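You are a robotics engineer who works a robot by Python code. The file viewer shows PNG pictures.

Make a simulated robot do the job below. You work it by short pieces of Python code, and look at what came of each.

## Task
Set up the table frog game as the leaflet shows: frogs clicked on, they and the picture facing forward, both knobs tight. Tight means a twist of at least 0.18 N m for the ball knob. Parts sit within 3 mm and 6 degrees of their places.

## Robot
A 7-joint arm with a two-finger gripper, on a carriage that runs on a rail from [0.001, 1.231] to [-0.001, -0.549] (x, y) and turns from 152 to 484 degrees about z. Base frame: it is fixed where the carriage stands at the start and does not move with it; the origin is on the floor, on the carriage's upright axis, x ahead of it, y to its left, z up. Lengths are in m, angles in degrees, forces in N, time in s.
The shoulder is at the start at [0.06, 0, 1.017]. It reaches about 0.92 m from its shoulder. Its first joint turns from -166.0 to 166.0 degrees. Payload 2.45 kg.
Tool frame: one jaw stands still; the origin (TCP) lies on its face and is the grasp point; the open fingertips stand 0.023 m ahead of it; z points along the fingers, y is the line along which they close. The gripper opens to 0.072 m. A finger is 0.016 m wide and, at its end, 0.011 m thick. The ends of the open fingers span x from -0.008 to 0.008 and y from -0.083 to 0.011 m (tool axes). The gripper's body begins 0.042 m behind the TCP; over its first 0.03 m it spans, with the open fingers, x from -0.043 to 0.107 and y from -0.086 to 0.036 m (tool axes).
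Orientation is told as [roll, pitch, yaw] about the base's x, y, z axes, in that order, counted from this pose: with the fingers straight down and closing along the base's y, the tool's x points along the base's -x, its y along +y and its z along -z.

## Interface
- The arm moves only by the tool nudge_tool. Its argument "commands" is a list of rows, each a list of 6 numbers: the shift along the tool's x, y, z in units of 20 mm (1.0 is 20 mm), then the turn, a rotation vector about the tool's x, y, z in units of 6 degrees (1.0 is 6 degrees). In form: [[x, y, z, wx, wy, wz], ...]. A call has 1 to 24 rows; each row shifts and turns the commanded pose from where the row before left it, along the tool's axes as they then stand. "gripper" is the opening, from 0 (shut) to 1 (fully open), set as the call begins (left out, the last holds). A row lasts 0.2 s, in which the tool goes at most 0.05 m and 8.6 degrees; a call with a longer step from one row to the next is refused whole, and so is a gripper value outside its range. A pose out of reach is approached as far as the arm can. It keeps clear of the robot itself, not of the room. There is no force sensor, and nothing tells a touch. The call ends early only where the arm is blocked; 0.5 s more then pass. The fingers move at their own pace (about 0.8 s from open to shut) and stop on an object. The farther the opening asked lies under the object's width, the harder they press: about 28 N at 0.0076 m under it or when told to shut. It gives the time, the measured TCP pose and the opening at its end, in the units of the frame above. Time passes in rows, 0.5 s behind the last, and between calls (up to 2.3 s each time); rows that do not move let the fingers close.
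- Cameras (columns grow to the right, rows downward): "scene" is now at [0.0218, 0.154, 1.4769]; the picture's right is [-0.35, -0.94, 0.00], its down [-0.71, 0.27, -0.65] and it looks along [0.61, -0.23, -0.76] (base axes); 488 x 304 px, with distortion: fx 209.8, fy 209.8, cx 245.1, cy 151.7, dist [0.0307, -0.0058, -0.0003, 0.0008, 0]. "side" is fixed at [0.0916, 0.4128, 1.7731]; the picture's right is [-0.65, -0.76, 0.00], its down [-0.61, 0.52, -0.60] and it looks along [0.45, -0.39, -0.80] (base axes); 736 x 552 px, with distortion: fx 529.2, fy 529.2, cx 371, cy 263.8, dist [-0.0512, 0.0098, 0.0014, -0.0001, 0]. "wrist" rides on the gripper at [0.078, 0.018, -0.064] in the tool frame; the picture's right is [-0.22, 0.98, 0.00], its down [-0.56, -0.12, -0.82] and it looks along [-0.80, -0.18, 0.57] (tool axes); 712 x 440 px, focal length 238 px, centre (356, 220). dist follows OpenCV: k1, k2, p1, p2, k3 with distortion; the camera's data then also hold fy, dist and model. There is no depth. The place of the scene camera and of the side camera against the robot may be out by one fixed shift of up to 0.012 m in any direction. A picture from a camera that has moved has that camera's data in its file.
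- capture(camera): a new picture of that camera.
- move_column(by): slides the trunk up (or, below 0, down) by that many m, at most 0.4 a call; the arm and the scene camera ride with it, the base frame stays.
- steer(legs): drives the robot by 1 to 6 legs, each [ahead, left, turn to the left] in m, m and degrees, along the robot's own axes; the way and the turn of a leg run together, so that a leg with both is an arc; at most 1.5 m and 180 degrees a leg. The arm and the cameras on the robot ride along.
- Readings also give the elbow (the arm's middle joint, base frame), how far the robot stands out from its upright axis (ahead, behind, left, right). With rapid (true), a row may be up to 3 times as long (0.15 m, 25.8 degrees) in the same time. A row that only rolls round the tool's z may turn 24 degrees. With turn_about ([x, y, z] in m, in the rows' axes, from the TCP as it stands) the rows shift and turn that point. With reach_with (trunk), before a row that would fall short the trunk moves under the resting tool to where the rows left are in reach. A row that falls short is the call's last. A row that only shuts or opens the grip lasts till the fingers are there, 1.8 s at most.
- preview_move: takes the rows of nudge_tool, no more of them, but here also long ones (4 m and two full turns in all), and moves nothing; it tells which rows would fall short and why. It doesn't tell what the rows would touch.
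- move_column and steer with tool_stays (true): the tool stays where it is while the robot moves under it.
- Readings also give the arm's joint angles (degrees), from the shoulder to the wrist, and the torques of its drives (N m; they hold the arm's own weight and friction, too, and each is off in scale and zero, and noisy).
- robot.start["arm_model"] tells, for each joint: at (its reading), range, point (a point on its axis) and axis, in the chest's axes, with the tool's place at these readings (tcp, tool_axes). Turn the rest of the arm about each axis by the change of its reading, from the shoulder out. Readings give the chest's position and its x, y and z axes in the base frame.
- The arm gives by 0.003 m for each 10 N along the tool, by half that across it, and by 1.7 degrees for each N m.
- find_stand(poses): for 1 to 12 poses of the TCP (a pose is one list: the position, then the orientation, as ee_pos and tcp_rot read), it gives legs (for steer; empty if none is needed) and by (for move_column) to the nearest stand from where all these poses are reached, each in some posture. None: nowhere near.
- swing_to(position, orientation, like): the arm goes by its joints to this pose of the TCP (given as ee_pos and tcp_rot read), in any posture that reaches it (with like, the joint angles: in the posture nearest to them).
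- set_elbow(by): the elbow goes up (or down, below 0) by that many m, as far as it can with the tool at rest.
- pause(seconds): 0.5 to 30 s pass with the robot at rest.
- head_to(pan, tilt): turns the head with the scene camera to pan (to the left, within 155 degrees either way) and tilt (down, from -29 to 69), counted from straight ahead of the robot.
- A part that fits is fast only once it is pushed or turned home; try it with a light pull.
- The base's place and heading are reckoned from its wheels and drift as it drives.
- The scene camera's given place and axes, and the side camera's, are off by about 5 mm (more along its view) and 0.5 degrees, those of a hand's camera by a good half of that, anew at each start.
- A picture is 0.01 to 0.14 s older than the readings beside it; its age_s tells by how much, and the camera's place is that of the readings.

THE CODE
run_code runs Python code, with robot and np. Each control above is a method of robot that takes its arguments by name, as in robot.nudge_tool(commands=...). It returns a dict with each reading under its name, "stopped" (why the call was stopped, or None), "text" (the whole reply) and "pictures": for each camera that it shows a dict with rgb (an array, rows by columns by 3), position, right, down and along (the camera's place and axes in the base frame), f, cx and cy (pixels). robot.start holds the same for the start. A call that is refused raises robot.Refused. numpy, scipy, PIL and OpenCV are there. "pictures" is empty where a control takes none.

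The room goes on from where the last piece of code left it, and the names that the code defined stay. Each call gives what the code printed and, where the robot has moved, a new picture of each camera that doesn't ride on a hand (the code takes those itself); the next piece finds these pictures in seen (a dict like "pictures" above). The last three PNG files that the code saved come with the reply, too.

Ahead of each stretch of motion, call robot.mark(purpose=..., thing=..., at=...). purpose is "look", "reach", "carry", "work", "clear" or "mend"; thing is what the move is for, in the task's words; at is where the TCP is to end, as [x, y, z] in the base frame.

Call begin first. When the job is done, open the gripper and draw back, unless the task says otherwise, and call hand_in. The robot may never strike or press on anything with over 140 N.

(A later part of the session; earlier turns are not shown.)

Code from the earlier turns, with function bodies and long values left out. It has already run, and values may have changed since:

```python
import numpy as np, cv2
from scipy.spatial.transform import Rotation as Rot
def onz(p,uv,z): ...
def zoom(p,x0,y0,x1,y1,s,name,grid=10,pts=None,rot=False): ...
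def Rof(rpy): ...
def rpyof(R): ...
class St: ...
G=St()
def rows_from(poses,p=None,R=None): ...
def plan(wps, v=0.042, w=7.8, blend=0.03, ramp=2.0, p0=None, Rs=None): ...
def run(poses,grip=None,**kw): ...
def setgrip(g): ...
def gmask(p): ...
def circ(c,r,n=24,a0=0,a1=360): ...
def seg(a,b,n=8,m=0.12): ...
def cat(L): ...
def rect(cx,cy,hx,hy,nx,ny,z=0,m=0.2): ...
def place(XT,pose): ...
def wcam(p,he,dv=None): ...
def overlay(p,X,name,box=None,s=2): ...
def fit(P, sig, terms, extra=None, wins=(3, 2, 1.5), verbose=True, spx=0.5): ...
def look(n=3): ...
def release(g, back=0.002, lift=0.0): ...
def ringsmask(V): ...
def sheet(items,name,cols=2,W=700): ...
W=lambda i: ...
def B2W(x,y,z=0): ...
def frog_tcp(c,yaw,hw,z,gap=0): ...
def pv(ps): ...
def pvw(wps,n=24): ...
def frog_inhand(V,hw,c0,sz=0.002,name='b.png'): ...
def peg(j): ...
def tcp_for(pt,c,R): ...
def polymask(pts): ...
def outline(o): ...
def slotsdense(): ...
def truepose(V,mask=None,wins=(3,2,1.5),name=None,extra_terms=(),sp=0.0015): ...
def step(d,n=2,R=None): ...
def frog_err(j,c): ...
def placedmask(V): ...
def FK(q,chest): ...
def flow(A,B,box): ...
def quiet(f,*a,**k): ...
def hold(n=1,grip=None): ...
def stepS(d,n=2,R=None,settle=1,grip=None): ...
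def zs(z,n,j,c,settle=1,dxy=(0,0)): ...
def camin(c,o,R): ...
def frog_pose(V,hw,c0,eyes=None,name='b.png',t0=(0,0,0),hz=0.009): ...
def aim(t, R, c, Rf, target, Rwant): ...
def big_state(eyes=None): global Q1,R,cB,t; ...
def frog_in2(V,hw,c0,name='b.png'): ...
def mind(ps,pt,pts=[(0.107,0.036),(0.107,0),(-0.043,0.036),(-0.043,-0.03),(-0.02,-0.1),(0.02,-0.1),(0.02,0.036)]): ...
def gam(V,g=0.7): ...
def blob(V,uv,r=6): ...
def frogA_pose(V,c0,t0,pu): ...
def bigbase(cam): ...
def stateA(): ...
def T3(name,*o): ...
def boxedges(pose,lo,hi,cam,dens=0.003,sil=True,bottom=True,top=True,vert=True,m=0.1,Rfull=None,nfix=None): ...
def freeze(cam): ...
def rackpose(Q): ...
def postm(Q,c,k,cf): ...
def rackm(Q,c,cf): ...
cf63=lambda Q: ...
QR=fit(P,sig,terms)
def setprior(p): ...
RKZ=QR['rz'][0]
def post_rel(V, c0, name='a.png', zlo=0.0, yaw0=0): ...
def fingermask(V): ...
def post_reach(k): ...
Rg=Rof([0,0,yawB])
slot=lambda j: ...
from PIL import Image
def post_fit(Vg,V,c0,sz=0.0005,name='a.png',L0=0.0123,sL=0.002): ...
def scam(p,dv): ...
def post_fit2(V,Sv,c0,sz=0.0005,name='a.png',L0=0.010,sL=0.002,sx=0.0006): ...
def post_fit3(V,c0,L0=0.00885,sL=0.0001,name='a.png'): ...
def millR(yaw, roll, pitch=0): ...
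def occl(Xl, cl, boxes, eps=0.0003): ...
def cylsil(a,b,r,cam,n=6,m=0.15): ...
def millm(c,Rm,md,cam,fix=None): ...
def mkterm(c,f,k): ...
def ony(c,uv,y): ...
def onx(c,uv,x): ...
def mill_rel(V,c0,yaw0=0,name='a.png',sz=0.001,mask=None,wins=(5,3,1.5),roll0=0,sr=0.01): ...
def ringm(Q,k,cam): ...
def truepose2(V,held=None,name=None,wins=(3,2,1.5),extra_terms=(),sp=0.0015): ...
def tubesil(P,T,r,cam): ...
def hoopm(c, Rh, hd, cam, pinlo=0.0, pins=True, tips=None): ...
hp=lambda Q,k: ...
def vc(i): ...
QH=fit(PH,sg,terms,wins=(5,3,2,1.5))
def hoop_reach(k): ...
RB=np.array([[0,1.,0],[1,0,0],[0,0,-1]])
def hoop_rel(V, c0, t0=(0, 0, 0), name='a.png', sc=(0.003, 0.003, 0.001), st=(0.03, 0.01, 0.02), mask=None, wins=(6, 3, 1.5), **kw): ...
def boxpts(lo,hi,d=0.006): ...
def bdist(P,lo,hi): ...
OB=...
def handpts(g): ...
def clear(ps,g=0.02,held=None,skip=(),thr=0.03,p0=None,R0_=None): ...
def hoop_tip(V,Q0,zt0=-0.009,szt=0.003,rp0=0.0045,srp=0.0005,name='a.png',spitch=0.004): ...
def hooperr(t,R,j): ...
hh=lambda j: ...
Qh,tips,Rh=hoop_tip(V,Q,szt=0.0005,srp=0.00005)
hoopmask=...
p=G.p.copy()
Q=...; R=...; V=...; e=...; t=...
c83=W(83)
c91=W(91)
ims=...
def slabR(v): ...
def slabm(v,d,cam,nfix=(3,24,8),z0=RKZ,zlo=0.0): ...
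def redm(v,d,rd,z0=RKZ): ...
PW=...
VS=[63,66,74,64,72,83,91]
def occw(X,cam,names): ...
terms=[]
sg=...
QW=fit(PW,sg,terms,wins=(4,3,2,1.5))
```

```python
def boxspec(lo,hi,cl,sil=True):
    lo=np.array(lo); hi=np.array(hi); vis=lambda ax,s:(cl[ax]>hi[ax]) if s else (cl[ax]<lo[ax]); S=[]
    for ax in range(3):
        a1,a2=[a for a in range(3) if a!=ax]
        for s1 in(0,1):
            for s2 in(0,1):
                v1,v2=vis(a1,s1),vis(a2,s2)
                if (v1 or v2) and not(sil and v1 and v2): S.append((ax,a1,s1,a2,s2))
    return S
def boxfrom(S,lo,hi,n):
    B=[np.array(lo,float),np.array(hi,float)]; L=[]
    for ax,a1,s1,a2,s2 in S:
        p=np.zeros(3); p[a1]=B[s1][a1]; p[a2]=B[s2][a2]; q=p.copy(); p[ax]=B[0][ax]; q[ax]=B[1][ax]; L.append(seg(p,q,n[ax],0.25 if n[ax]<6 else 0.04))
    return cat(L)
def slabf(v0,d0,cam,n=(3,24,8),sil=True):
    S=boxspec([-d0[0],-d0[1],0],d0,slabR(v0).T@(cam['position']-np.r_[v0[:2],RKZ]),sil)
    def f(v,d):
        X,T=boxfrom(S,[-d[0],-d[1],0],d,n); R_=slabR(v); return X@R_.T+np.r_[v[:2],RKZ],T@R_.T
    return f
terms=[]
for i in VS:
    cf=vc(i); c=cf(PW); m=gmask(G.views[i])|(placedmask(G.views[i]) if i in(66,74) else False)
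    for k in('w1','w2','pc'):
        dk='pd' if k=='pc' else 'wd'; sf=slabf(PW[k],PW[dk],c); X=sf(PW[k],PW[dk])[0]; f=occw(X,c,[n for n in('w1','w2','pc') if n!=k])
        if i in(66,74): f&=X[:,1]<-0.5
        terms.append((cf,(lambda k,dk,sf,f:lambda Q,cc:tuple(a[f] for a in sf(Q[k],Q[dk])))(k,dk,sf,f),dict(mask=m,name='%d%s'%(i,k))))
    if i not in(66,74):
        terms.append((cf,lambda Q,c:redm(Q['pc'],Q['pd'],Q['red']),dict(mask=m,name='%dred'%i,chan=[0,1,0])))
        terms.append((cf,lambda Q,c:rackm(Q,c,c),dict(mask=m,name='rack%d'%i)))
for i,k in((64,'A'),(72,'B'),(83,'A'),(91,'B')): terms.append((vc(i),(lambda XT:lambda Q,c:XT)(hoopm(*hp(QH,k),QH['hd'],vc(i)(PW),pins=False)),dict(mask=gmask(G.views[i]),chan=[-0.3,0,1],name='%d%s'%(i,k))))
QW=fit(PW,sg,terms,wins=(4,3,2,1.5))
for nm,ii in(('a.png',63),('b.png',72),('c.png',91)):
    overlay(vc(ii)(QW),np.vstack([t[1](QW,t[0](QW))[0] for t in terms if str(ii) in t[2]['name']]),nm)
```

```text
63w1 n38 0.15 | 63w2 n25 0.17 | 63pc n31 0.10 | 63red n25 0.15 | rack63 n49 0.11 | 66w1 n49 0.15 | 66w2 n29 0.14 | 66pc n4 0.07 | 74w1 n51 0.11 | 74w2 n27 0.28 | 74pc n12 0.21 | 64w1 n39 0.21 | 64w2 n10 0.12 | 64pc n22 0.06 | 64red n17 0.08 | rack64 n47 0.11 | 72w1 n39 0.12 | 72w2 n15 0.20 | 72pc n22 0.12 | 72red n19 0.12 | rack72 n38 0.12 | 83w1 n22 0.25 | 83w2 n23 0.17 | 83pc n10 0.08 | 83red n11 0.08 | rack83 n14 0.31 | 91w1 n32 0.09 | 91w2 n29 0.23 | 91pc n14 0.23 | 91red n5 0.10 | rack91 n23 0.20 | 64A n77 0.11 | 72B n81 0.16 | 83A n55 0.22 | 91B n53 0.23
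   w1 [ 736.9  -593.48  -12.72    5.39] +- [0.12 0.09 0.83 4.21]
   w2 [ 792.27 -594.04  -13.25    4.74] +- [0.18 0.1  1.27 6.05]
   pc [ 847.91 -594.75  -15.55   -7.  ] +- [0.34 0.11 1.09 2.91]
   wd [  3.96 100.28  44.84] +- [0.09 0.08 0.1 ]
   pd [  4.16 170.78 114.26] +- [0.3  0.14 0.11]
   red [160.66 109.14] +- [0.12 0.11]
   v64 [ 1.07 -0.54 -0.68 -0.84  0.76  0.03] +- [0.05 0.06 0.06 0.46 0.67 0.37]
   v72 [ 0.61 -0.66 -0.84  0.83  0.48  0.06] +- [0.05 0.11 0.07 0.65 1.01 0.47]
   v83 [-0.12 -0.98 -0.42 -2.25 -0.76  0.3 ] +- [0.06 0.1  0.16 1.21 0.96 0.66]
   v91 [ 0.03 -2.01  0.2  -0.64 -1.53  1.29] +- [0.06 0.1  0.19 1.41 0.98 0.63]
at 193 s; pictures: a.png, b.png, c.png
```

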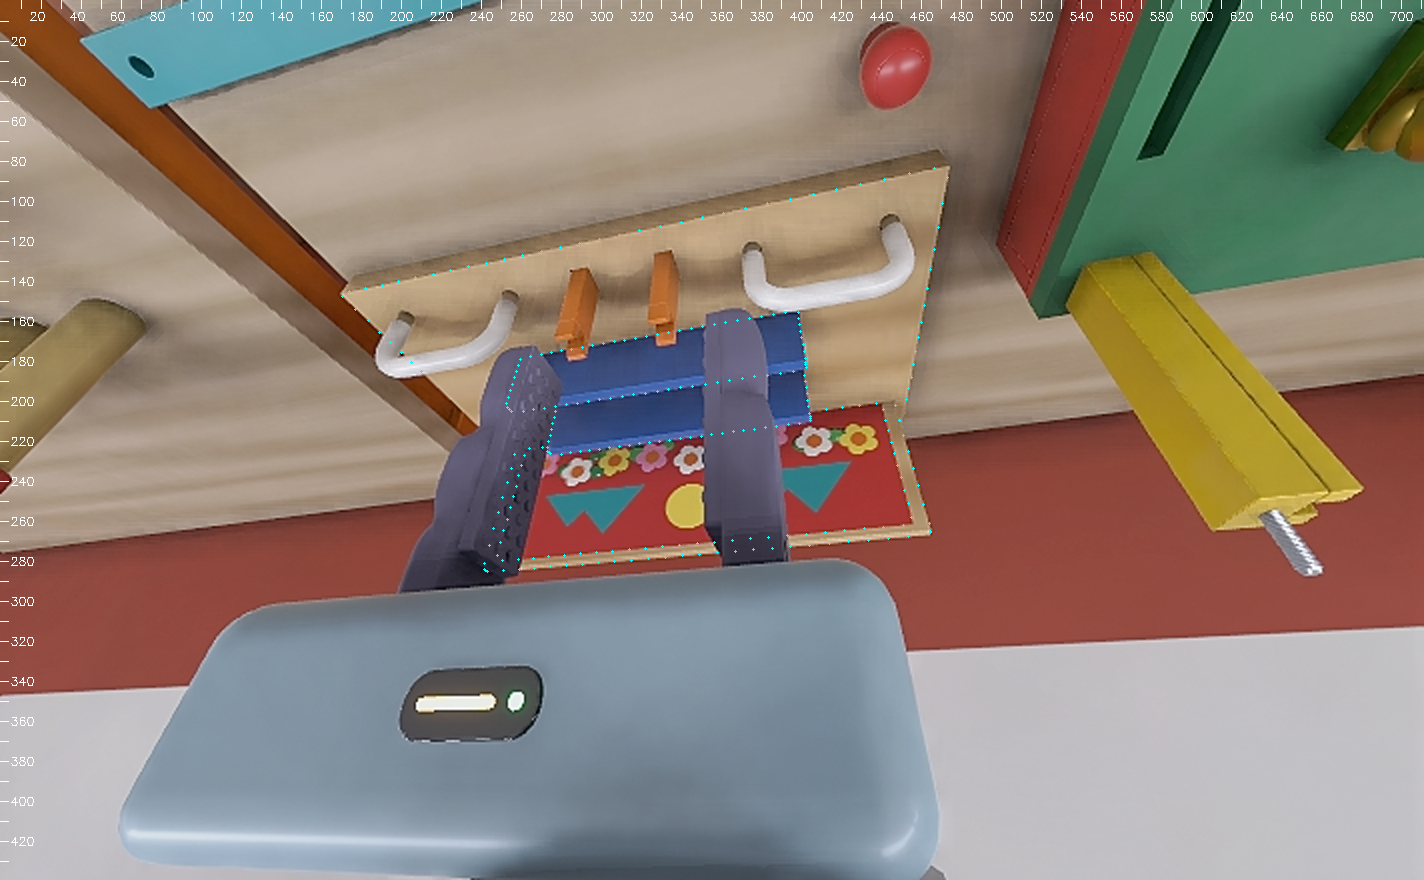

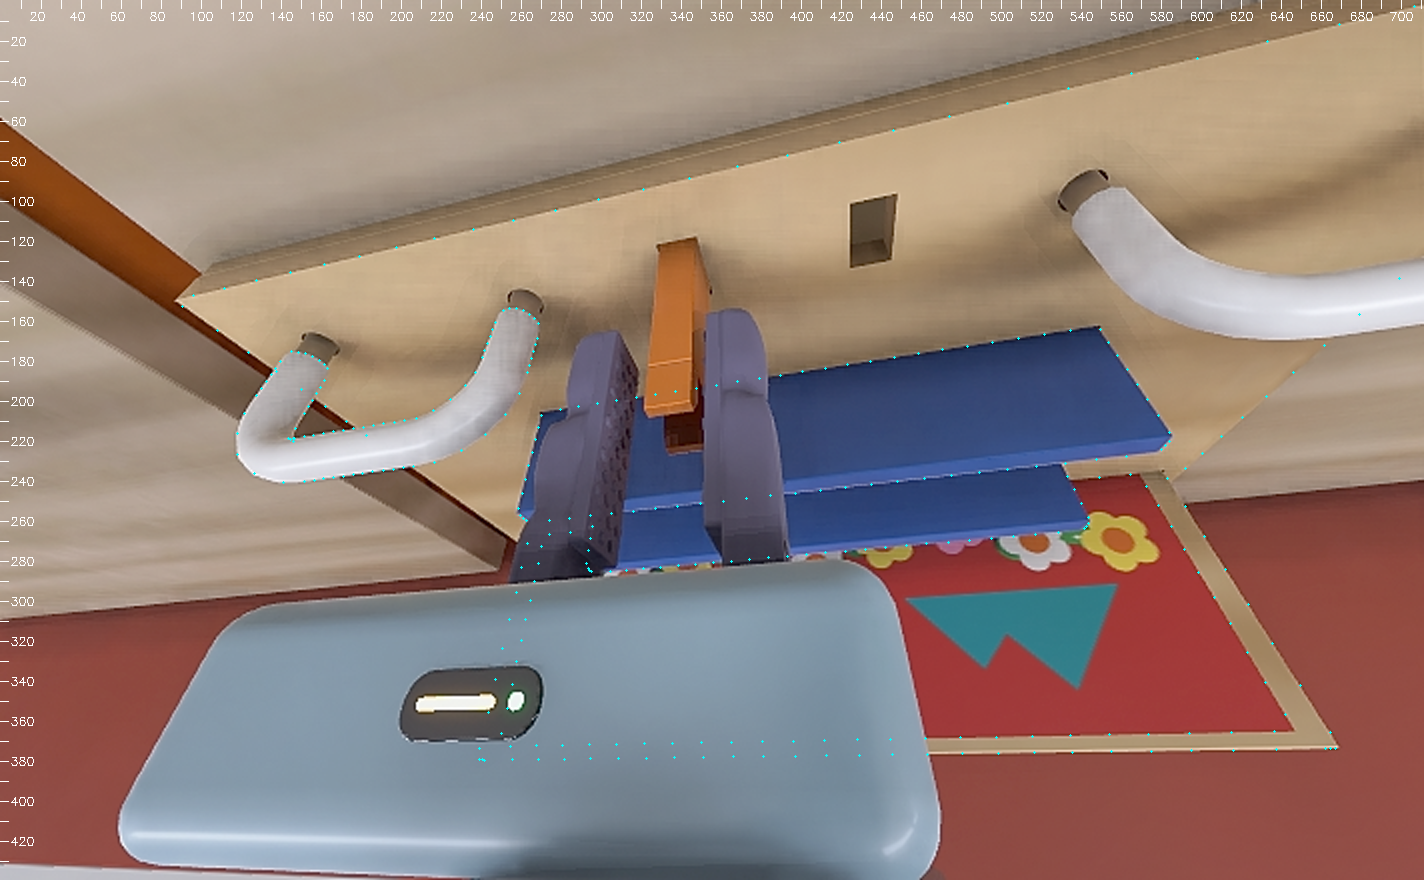

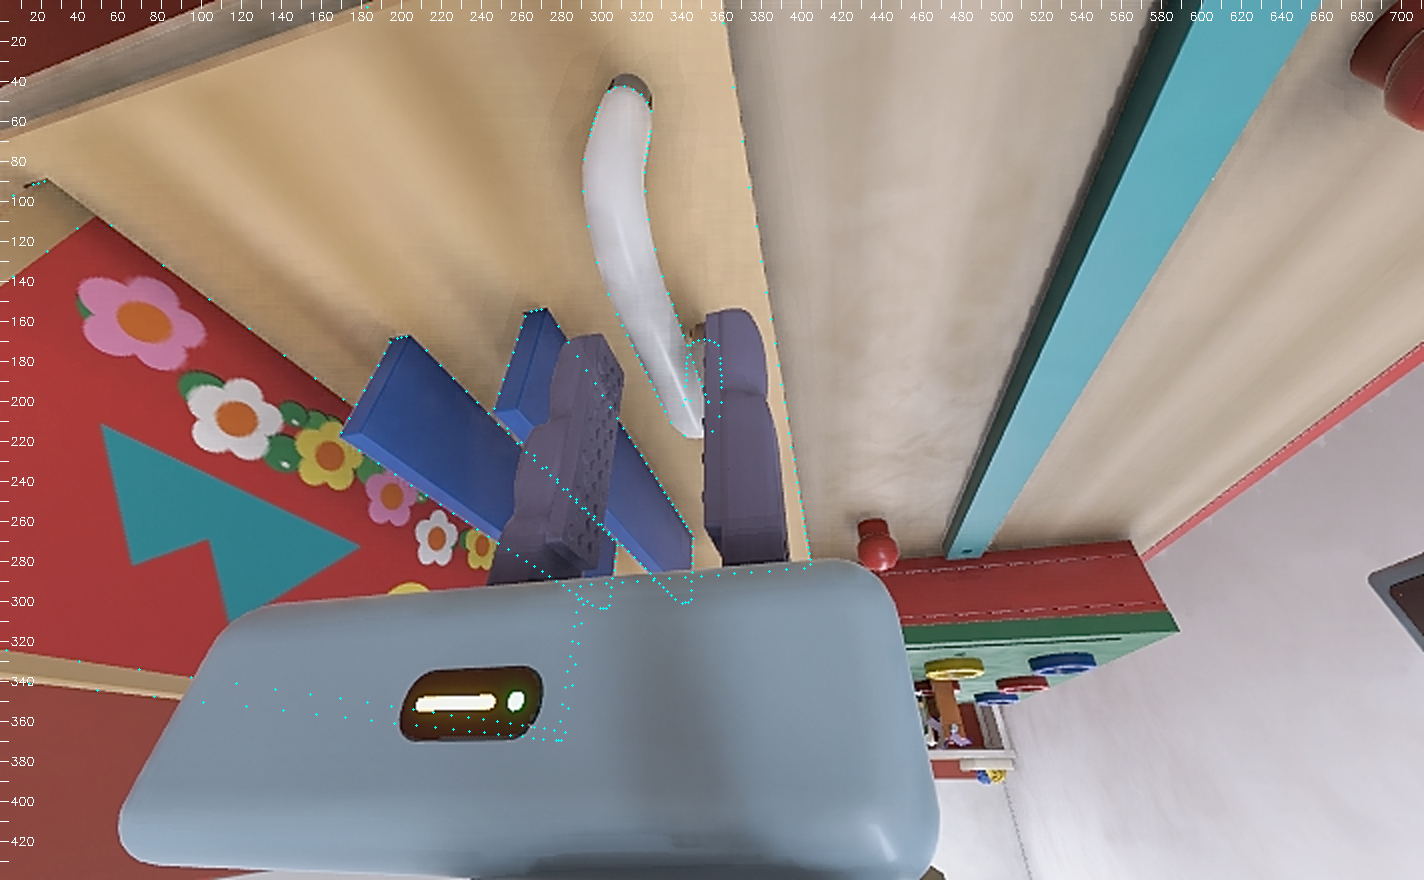

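```python
wd=np.array([0.004,0.100,0.0448])
def wall_reach(k):
    Rr=Rof([0,0,90+np.degrees(QW[k][2])]); return np.r_[QW[k][:2],RKZ+wd[2]+0.002]+Rr@np.array([0,0.004+0.005,0])+[0,0.001,0],Rr
tg,Rr=wall_reach('w1')
p0=G.p+G.R@np.array([0,0.003,-0.003])
wps=[(p0+[0,0,0.045],G.R),(np.array([0.575,-0.44,0.925]),Rr),(tg+[-0.02,0.01,0.06],Rr),(tg+[0,0,0.035],Rr),(tg,Rr)]
ps=plan(wps,blend=0.02,p0=p0); print(len(ps),tg); o=clear(ps,0.024,p0=p0); pv(ps)
pv(ps+[(tg+[0.005,0,0],Rr),(tg+[0.005,0,0.03],Rr),(tg+[0.005,0,0.06],Rr)])
c=vc(72)(QW); print([onz(c,uv,RKZ).round(4) for uv in((424.7,101.7),(448.3,97),(445.5,130),(425,133.5))])
zoom(gam(G.views[72]),410,85,465,145,14,'a.png')
```

```text
14 [ 0.72789929 -0.59236231  0.8252528 ]
clear: fingers-wall1 1mm@12, fingers-hoopR 3mm@0, fingers-wall2 15mm@13, body-pic 24mm@12, fingers-rack 24mm@13, fingers-ringsM 27mm@0
every row is in reach
every row is in reach
[array([ 0.6729, -0.5723,  0.7785]), array([ 0.6733, -0.5606,  0.7785]), array([ 0.6928, -0.5607,  0.7785]), array([ 0.6924, -0.5722,  0.7785])]
at 193 s; pictures: scene, side, a.png
```

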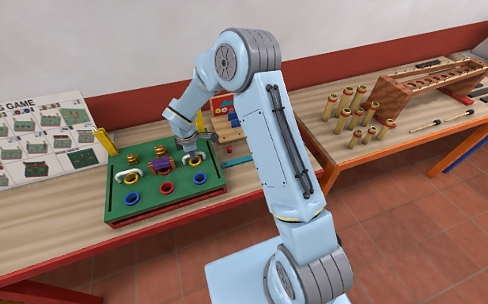

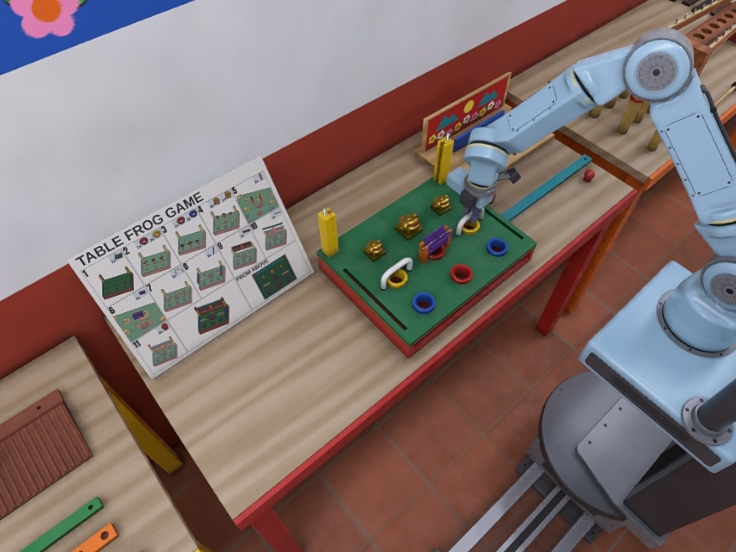

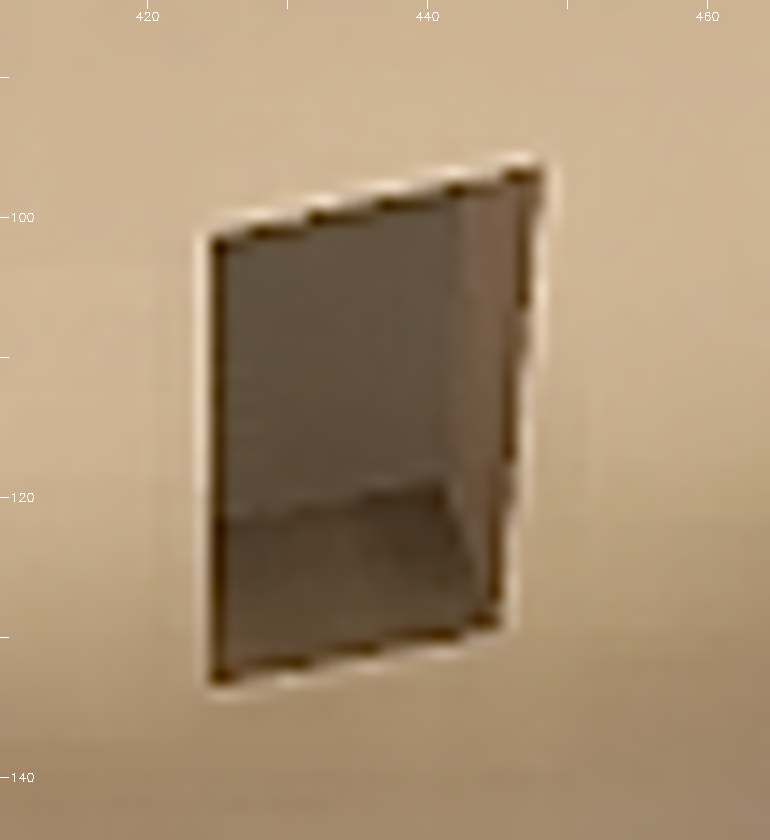

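```python
robot.mark(purpose='clear',thing='white hoop',at=list(map(float,p0+[0,0,0.045])))
release(0.024,back=0.003,lift=0.003)
robot.mark(purpose='reach',thing='blue side wall',at=list(map(float,tg)))
r=run(ps); V=look(); i_pre=len(G.views)-1
def rackpose_fit(V,ks=('w1','w2','pc'),free=None,name='a.png',wins=(4,2,1.5),held=None,sp=0.0015):
    cf=lambda Q:wcam(V,G.he,Q['v']); c=wcam(V,G.he); m=gmask(V); terms=[]; P=dict(QW); P['v']=np.zeros(6)
    if held is not None: m=m|held
    for k in ks:
        dk='pd' if k=='pc' else 'wd'; sf=slabf(QW[k],QW[dk],c,n=(3,40,10),sil=False); X=sf(QW[k],QW[dk])[0]; f=occw(X,c,[n for n in ks if n!=k])
        terms.append((cf,(lambda k,dk,sf,f:lambda Q,cc:tuple(a[f] for a in sf(Q[k],Q[dk])))(k,dk,sf,f),dict(mask=m,name=k)))
    if 'pc' in ks:
        f2=occw(redm(QW['pc'],QW['pd'],QW['red'])[0],c,[n for n in ks if n!='pc']); terms.append((cf,lambda Q,c:tuple(a[f2] for a in redm(Q['pc'],Q['pd'],Q['red'])),dict(mask=m,name='red',chan=[0,1,0])))
    f3=occw(rackm(QW,c,c)[0],c,ks); terms.append((cf,lambda Q,c:tuple(a[f3] for a in rackm(Q,c,c)),dict(mask=m,name='rack')))
    sg={'v':(0,[sp]*3+[.0025]*3)}
    if free: sg[free]=(QW[free],[.001,.0001,.005,.03])
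    Q=fit(P,sg,terms,wins=wins); c=cf(Q); t,R=c['tool']; V['true']=c
    print('true tool',t.round(4),rpyof(R).round(2),'err vs cmd mm',((t-G.p)*1e3).round(2))
    if name: overlay(c,np.vstack([tm[1](Q,c)[0] for tm in terms]),name)
    return t,R,Q
t,R,Q=rackpose_fit(V); print('wall top centre in tool',(R.T@(np.r_[QW['w1'][:2],RKZ+wd[2]]-t)*1e3).round(2))
```

```text
t 194.0 cmd [ 0.5397 -0.2826  0.8881] [-0.5  0.  90.1] ee [0.5426, -0.2819, 0.888] [-0.6, -0.1, 90.1] d(mm) [ 2.9  0.7 -0.1] grip 0.0237 stop None
   q [-2.0, 41.4, 24.5, 104.8, -37.6, 45.2, -60.6] tau [-0.5, -22.29, 2.32, -5.75, -0.07, -0.06, 0.06] chest z 1.0174
t 197.3 cmd [ 0.7279 -0.5924  0.8253] [ 0.   0.  89.3] ee [0.7283, -0.5936, 0.8254] [0.1, 0.1, 89.2] d(mm) [ 0.4 -1.2  0.1] grip 0.0237 stop None
   q [20.5, 68.0, 21.1, 54.9, -42.4, 71.2, -109.6] tau [-0.24, -30.42, 2.13, -7.13, 0.06, -0.19, 0.11] chest z 1.0174
view 98 tool by cam [ 0.7284 -0.5909  0.8253] [-0.02  0.1  89.36] d(mm) [0.5 1.4 0. ]
w1 n49 0.32 | w2 n68 0.35 | pc n2 0.25 | red n1 0.08 | rack n27 0.14
   v [ 0.85 -0.69 -0.33 -2.2  -2.42  1.94] +- [0.04 0.41 0.06 0.96 0.65 0.75]
true tool [ 0.7285 -0.5937  0.825 ] [-0.11  0.21 89.39] err vs cmd mm [ 0.6  -1.32 -0.27]
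wall top centre in tool [-0.3  -8.39  1.74]
at 197 s; pictures: scene, side, a.png
```

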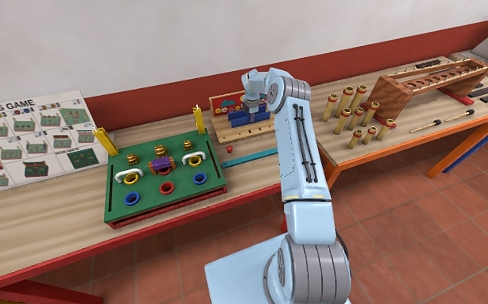

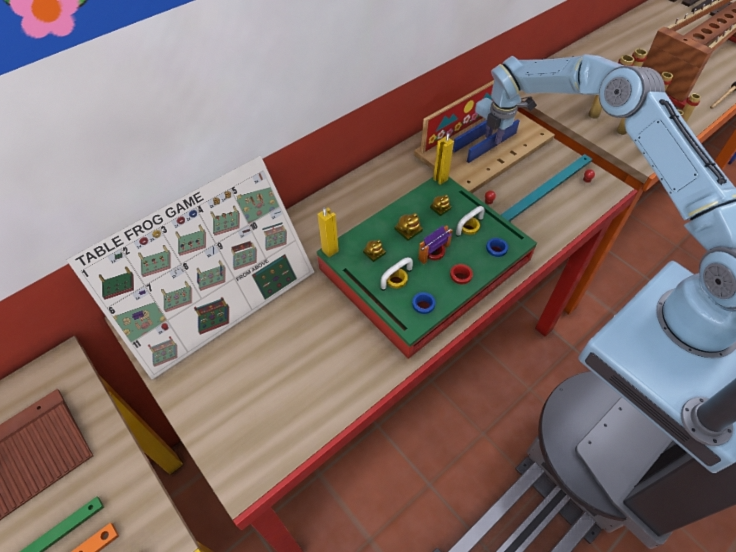

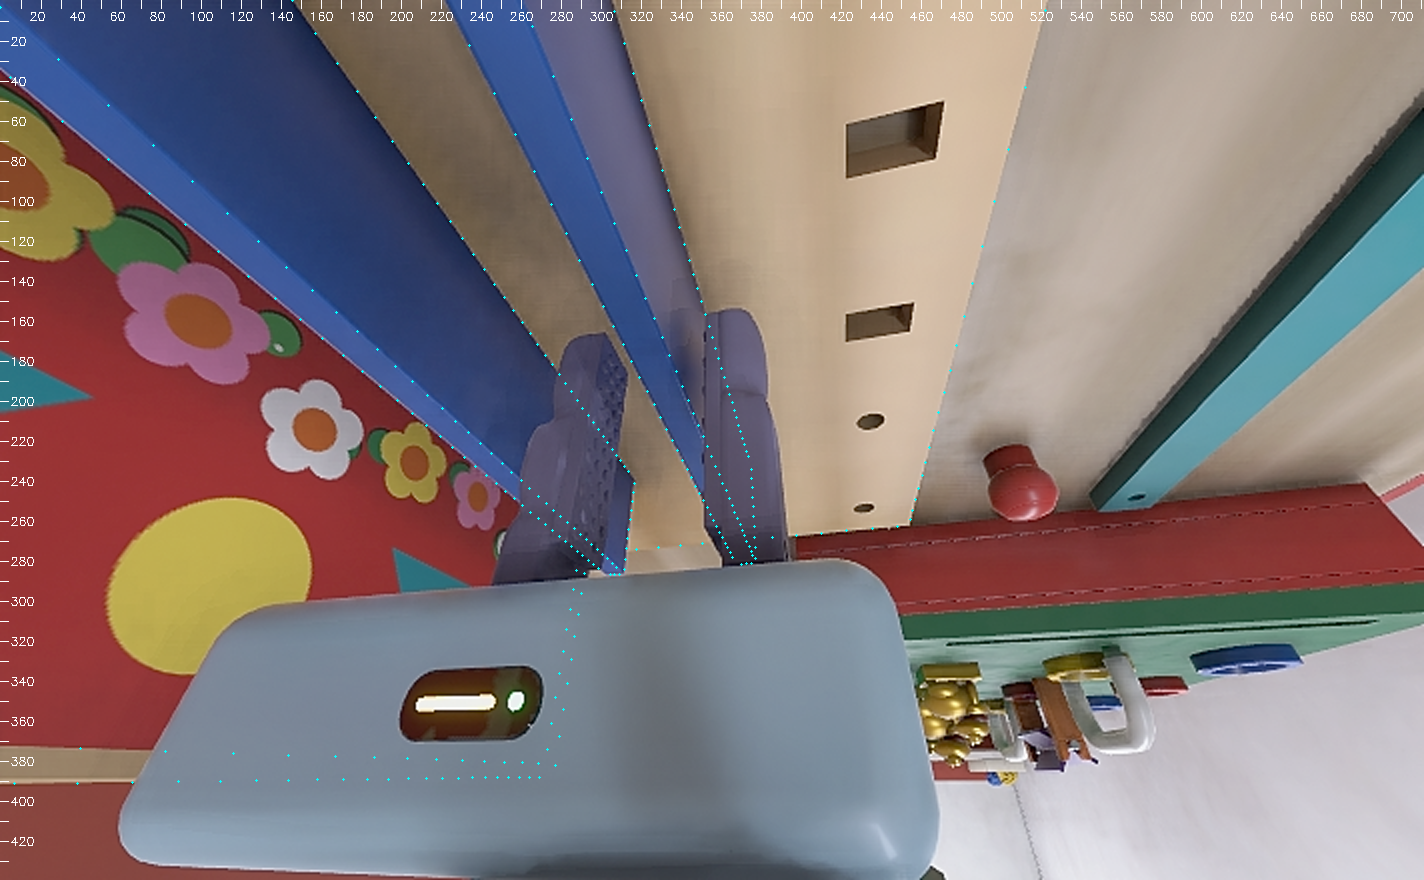

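```python
def sockm(Q):
    xr,sp_,hx,hy,h1,h2,r_=Q['sk']; pose=np.r_[Q['rk'][0],Q['y0'][0],RKZ,Q['rk'][2]]
    L=[]
    for k in(1,-1): L+=rect(xr,k*sp_,hx,hy,6,5)+[circ([xr,k*h1,0],r_,12),circ([xr,k*h2,0],r_,12)]
    return place(cat(L),pose)
PS=dict(QW); PS['sk']=np.array([-0.0823,0.026,0.0098,0.0058,0.0775,0.1535,0.0053]); PS['y0']=np.array([-0.5938]); PS['v']=np.zeros(6)
cf=lambda Q:wcam(V,G.he,Q['v']); c=wcam(V,G.he); m=gmask(V)
XT=sockm(PS); f72=(np.abs(XT[0][:,1]+0.566)<0.012)
terms=[(cf,lambda Q,c:sockm(Q),dict(mask=m,name='sock')),(lambda Q:vc(72)(QW),lambda Q,c:tuple(a[f72] for a in sockm(Q)),dict(name='s72')),(cf,lambda Q,c:rackm(Q,c,c),dict(mask=m,name='rack'))]
for k in('w1','w2'):
    sf=slabf(QW[k],QW['wd'],c,n=(3,40,10),sil=False); XT=sf(QW[k],QW['wd']); f=occw(XT[0],c,[n for n in('w1','w2') if n!=k]); terms.append((cf,(lambda XT:lambda Q,c:XT)((XT[0][f],XT[1][f])),dict(mask=m,name=k,w=0.5)))
QS=fit(PS,{'v':(0,[.0015]*3+[.0025]*3),'y0':(PS['y0'],0.001),'sk':(PS['sk'],[.001,.0002,.0005,.0005,.0005,.0005,.0005])},terms,wins=(3,2,1.5))
t,R=cf(QS)['tool']; print('wall top centre in tool',(R.T@(np.r_[QW['w1'][:2],RKZ+wd[2]]-t)*1e3).round(2), 'nominal centre y',QS['y0']+0.0277*0.0129)
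overlay(cf(QS),sockm(QS)[0],'a.png',(400,40,490,270),6)
```

```text
sock n68 0.09 | s72 n22 0.09 | rack n27 0.09 | w1 n48 0.34 | w2 n68 0.45
   v [ 0.86 -1.26 -0.27 -2.32 -2.14  1.46] +- [0.07 0.19 0.07 0.86 1.01 0.69]
   y0 [-593.76] +- [0.1]
   sk [-82.34  26.09   9.8    5.79  77.34 153.52   5.09] +- [0.06 0.07 0.05 0.05 0.24 0.37 0.12]
wall top centre in tool [-0.87 -8.37  1.8 ] nominal centre y [-0.59340344]
at 197 s; pictures: a.png
```

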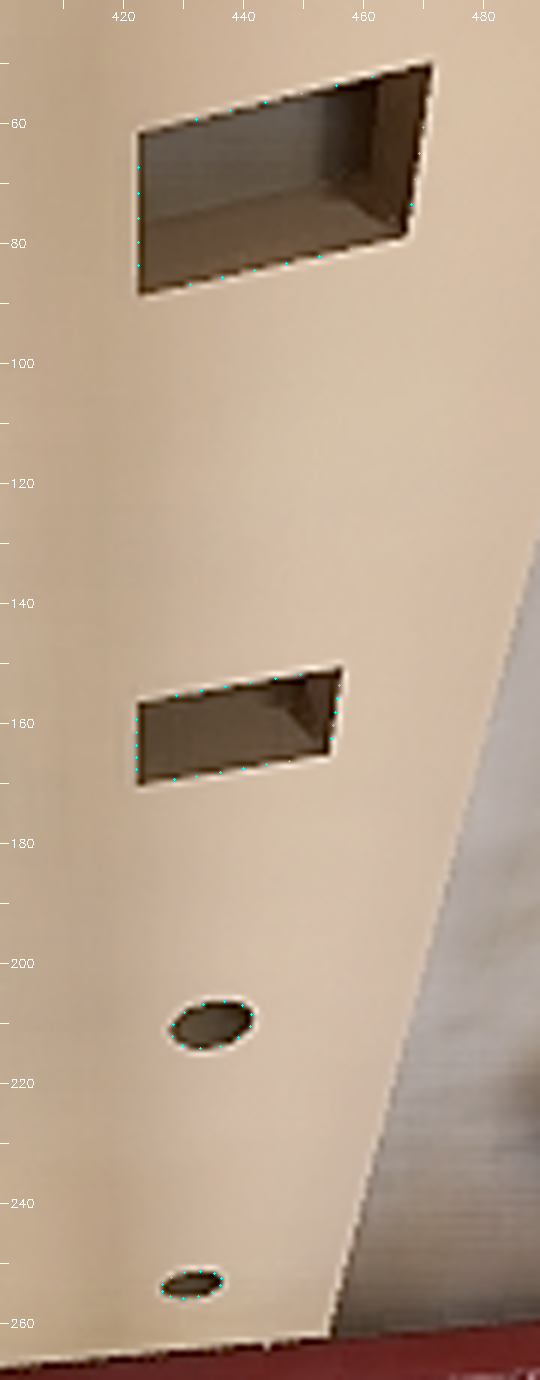

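```python
d=G.R@np.array([-0.0003,-0.0040,0.0]); stepS(d,1,settle=0); setgrip(0.0); V=look(); i_g=len(G.views)-1
def sockpose(V,walls=('w2',),held=None,name=None):
    cf=lambda Q:wcam(V,G.he,Q['v']); c=wcam(V,G.he); m=gmask(V) if held is None else gmask(V)|held; SK=sockm(QS); RK=rackm(QW,c,c)
    terms=[(cf,lambda Q,c:SK,dict(mask=m,name='sock')),(cf,lambda Q,c:RK,dict(mask=m,name='rack'))]
    for k in walls:
        sf=slabf(QW[k],QW['wd'],c,n=(3,40,10),sil=False); XT=sf(QW[k],QW['wd']); terms.append((cf,(lambda XT:lambda Q,c:XT)(XT),dict(mask=m,name=k,w=0.4)))
    Q=fit({'v':np.zeros(6)},{'v':(0,[.0015]*3+[.0025]*3)},terms,wins=(4,2,1.5)); c=cf(Q); V['true']=c; t,R=c['tool']
    print('true tool',t.round(4),rpyof(R).round(2),'err vs cmd mm',((t-G.p)*1e3).round(2))
    if name: overlay(c,np.vstack([tm[1](Q,c)[0] for tm in terms]),name)
    return t,R
t,R=sockpose(V,name='a.png'); cw=R.T@(np.r_[QW['w1'][:2],RKZ+wd[2]]-t); Rw=R.T@slabR(QW['w1']*[1,1,1,0]); print('wall top centre in tool',(cw*1e3).round(2),Rot.from_matrix(Rw@RB.T).as_rotvec()*1e3)
```

```text
t 197.7 cmd [ 0.7319 -0.5921  0.8253] [ 0.   0.  89.3] ee [0.734, -0.5922, 0.8251] [0.1, 0.1, 89.2] d(mm) [ 2.1 -0.1 -0.2] grip 0.0237 stop None
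   q [20.1, 68.7, 21.0, 53.1, -42.6, 72.4, -110.4] tau [-0.45, -30.28, 1.95, -7.82, -0.09, -0.11, 0.11] chest z 1.0174
t 198.5 cmd [ 0.7319 -0.5921  0.8253] [ 0.   0.  89.3] ee [0.7339, -0.5923, 0.8253] [0.0, 0.1, 89.2] d(mm) [ 2.  -0.2  0. ] grip 0.0079 stop None
   q [20.1, 68.7, 21.0, 53.2, -42.6, 72.3, -110.4] tau [-0.46, -30.3, 2.1, -7.5, -0.03, -0.08, 0.12] chest z 1.0174
view 99 tool by cam [ 0.733  -0.5919  0.8248] [-0.07  0.13 89.35] d(mm) [ 1.1  0.3 -0.4]
sock n68 0.10 | rack n23 0.09 | w2 n74 0.46
   v [ 0.55 -1.19  0.27 -2.85 -0.87  1.69] +- [0.14 0.1  0.07 0.84 1.94 0.8 ]
true tool [ 0.733  -0.594   0.8254] [-0.08  0.26 89.37] err vs cmd mm [ 1.06 -1.87  0.14]
wall top centre in tool [-0.56 -3.93  2.15] [    6.99944103    -2.18679811 -3139.84319317]
at 199 s; pictures: scene, side, a.png
```

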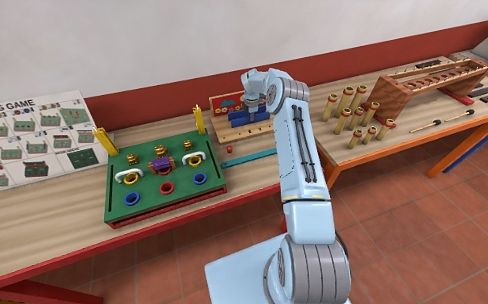

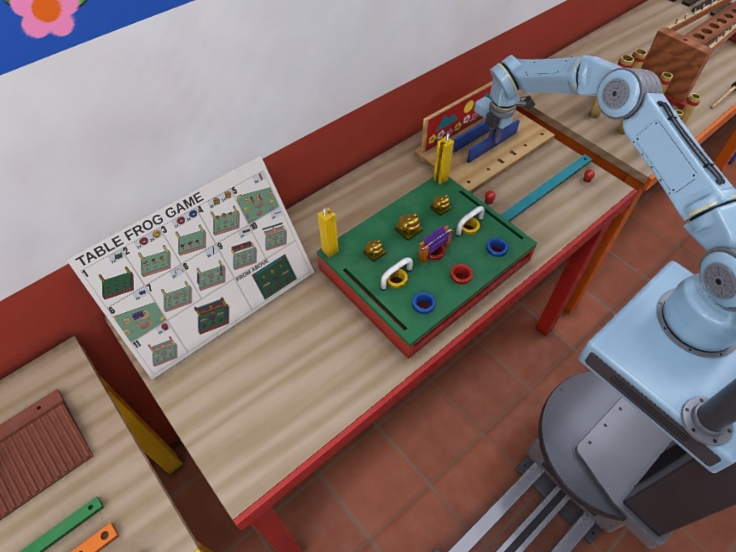

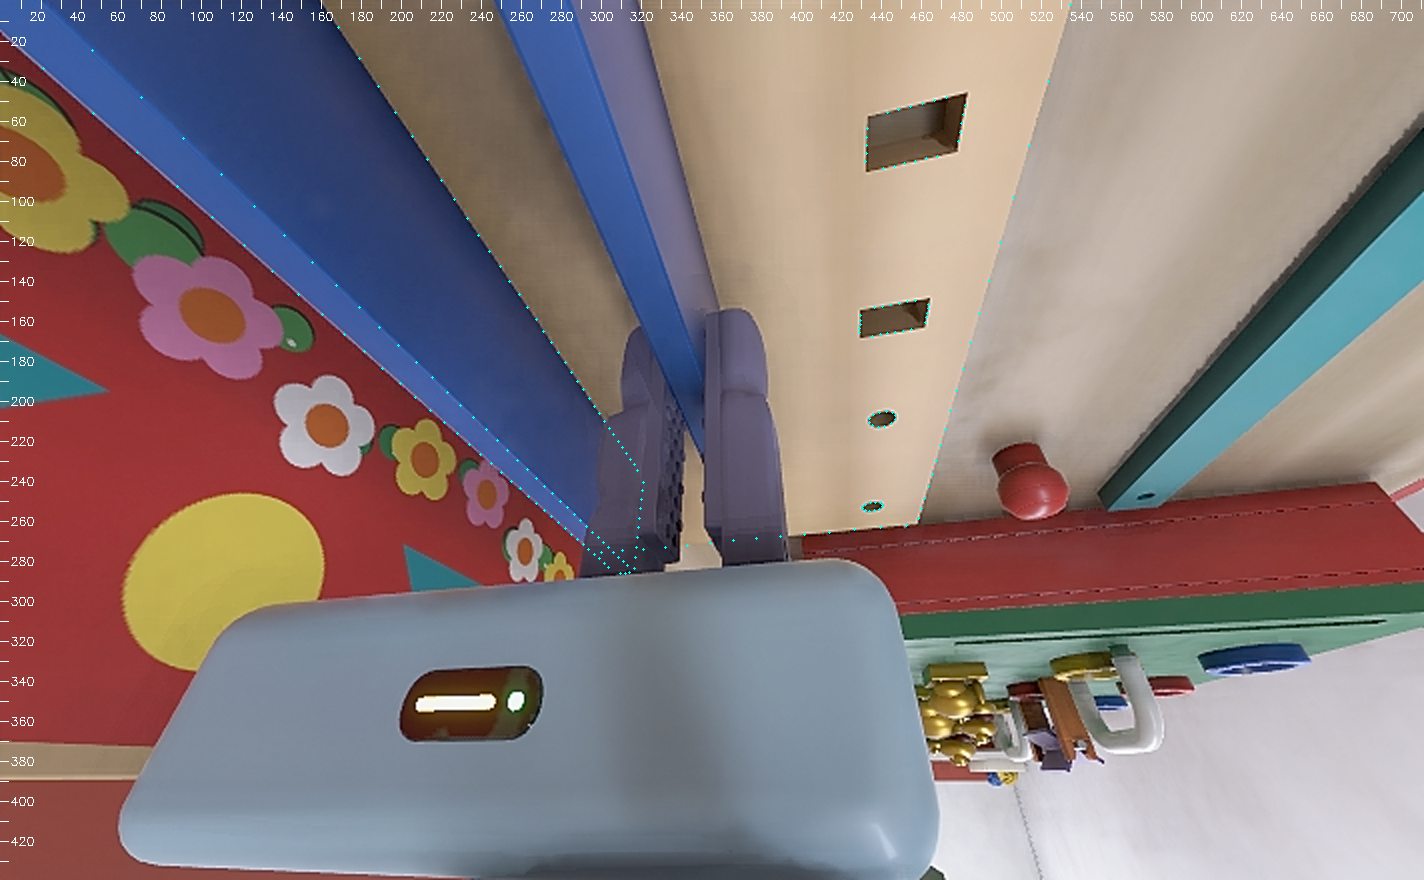

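```python
MW=np.array([[0,-1.,0],[-1,0,0],[0,0,-1]]); Rwt=Rw@MW; print(Rot.from_matrix(Rwt).as_rotvec()*1e3)
WH=0.0545; wallbox=boxpts(cw+[-0.1,-0.004,0],cw+[0.1,0.004,WH]); del OB['wall1']
wslot=lambda j:B2W(G.b[9],j*G.b[8])
cbw=cw+Rwt@[0,0,WH]; tg=tcp_for(wslot(1)+[0,0,0.014],cbw,Rg)+[-0.0008,0,0]
p0=G.p+[0,0,0.014]
wps=[(G.p+[-0.004,0,0.05],G.R),(np.array([0.60,-0.53,0.95]),Rof([0,0,72])),(np.array([0.53,-0.36,0.99]),Rof([0,0,35])),(np.r_[tg[:2],0.985],Rg),(tg,Rg)]
ps=[(G.p+[0,0,0.004],G.R),(p0,G.R)]+plan(wps,blend=0.03,p0=p0,v=0.04); print(len(ps),tg); o=clear(ps,0.008,wallbox); pv(ps)
```

```text
[-1.39293171 -4.45845611  1.7408988 ]
26 [0.54317582 0.01794406 0.90085165]
clear: held-rack 0mm@0, fingers-hoopL 8mm@25, held-board 14mm@25, body-pic 20mm@0, held-hoopL 20mm@23, fingers-rack 25mm@0, fingers-wall2 26mm@0
Traceback (most recent call last):
  File "code135", line 7, in <module>
    ps=[(G.p+[0,0,0.004],G.R),(p0,G.R)]+plan(wps,blend=0.03,p0=p0,v=0.04); print(len(ps),tg); o=clear(ps,0.008,wallbox); pv(ps)
                                                                                                                         ~~^^^^
  File "code36", line 25, in pv
    r=robot.preview_move(commands=rows_from(ps)); print(r['text'])
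Refused: the rows must be a list of 1 to 24 entries
at 199 s; pictures: none, as the robot has not moved
```

```python
wps=[(G.p+[-0.004,0,0.045],G.R),(np.array([0.61,-0.52,0.945]),Rof([0,0,72])),(np.array([0.545,-0.35,0.98]),Rof([0,0,35])),(np.r_[tg[:2],0.972],Rg),(tg,Rg)]
ps=[(G.p+[0,0,0.004],G.R),(p0,G.R)]+plan(wps,blend=0.03,p0=p0,v=0.044); print(len(ps),tg); o=clear(ps,0.008,wallbox)
assert len(ps)<=24 and all(d>0.018 for (a,b),(d,i) in o.items() if b not in('rack','board') and (a,b)!=('fingers','hoopL'))
rr=robot.preview_move(commands=rows_from(ps)); print(rr['text']); assert 'every row is in reach' in rr['text']
robot.mark(purpose='carry',thing='blue side wall',at=list(map(float,tg+[0,0,-0.027])))
r=run(ps); V=look()
Image.fromarray(gam(V)).resize((1424,880),Image.LANCZOS).save('b.png')
```

```text
24 [0.54317582 0.01794406 0.90085165]
clear: held-rack 0mm@0, fingers-hoopL 8mm@23, held-board 14mm@23, held-hoopL 19mm@21, body-pic 20mm@0, held-mill 23mm@17, fingers-rack 25mm@0, fingers-wall2 26mm@0, held-frogM 29mm@16
every row is in reach
t 203.8 cmd [0.5432 0.0179 0.9009] [ 0.   0.  -0.1] ee [0.545, 0.0179, 0.9014] [0.2, -0.1, -0.3] d(mm) [ 1.8 -0.   0.5] grip 0.0079 stop None
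   q [-41.4, 58.8, 5.8, 58.2, -26.2, 74.2, 26.4] tau [-1.13, -29.4, -0.11, -8.13, -0.13, 0.14, 0.05] chest z 1.0175
view 100 tool by cam [0.5454 0.018  0.9006] [ 0.16 -0.03 -0.09] d(mm) [ 2.2  0.  -0.3]
at 204 s; pictures: scene, side, b.png
```

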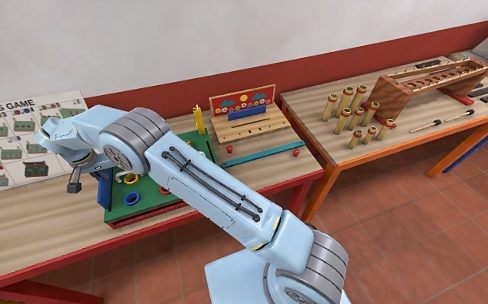

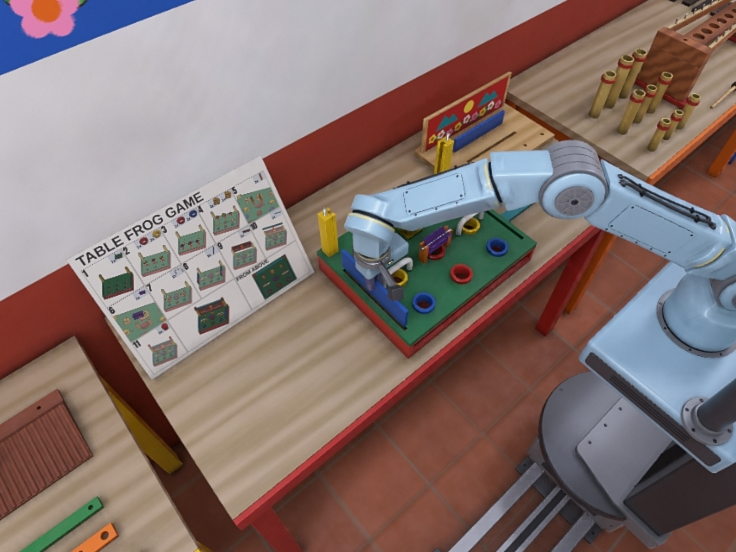

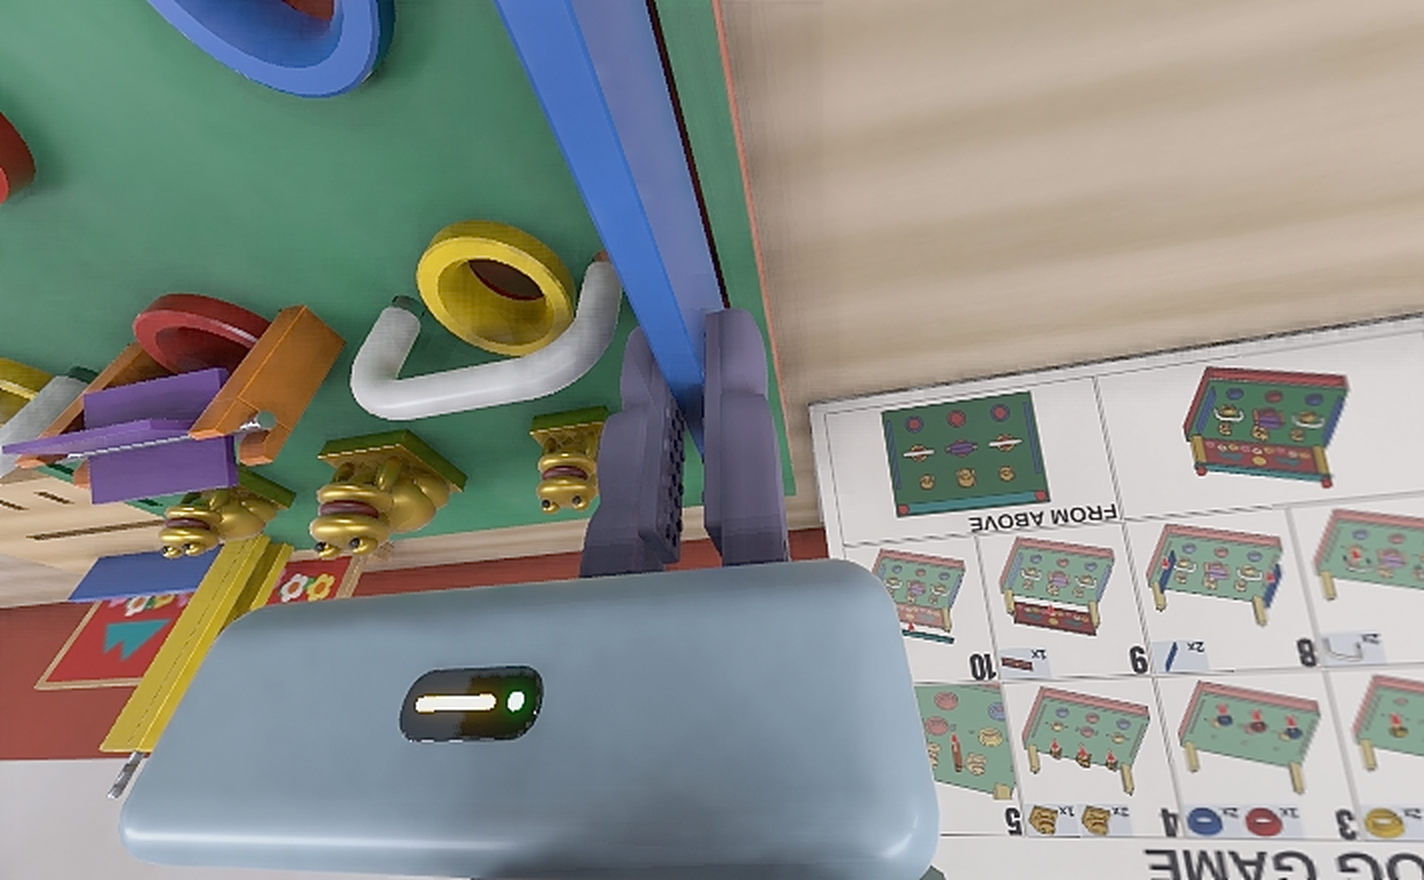

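```python
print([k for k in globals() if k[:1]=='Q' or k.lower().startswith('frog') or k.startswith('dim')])
for i,hm in((85,hoopmask),(93,hoopmask)):
    v=G.views[i]; gb=G.boxes; G.boxes=[b for b in gb if not(b[1]==(0.115 if i==85 else -0.115) and b[0]==0)]; quiet(truepose,v,hm|ringsmask(v)|placedmask(v)); G.boxes=gb
PF={'f-1':[0.085,-0.105,0],'f0':[0.085,0,0],'f1':[0.085,0.105,0],'ds':[0.0205,0.0165,0.008],'db':[0.026,0.021,0.008]}
def fbase(j,cam):
    dk='db' if j==0 else 'ds'; d0=PF[dk]; o=B2W(0.085,0.105*j); cl=cam['position']-o
    S=[s for s in boxspec([-d0[0],-d0[1],0],d0,cl,False) if not(s[0]!=2 and s[4]==1 and not((cl[s[1]]>d0[s[1]]) if s[2] else (cl[s[1]]<-d0[s[1]])))]
    def f(Q):
        d=Q[dk]; v=Q['f%d'%j]; return place(place(boxfrom(S,[-d[0],-d[1],0],d,(8,8,2)),np.r_[v[:2],0,v[2]]),G.bp)
    return f
FV=[(74,1),(74,-1),(66,0),(66,1),(85,1),(93,-1),(77,1)]
sheet([(G.views[i]['true'],fbase(j,G.views[i]['true'])(PF)[0]) for i,j in FV[:6]],'a.png',3,460)
```

```text
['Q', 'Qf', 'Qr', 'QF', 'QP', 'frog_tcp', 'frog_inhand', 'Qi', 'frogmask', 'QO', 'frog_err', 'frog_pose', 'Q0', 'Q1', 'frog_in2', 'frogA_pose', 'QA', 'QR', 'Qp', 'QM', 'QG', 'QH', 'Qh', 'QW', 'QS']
at 204 s; pictures: a.png
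```

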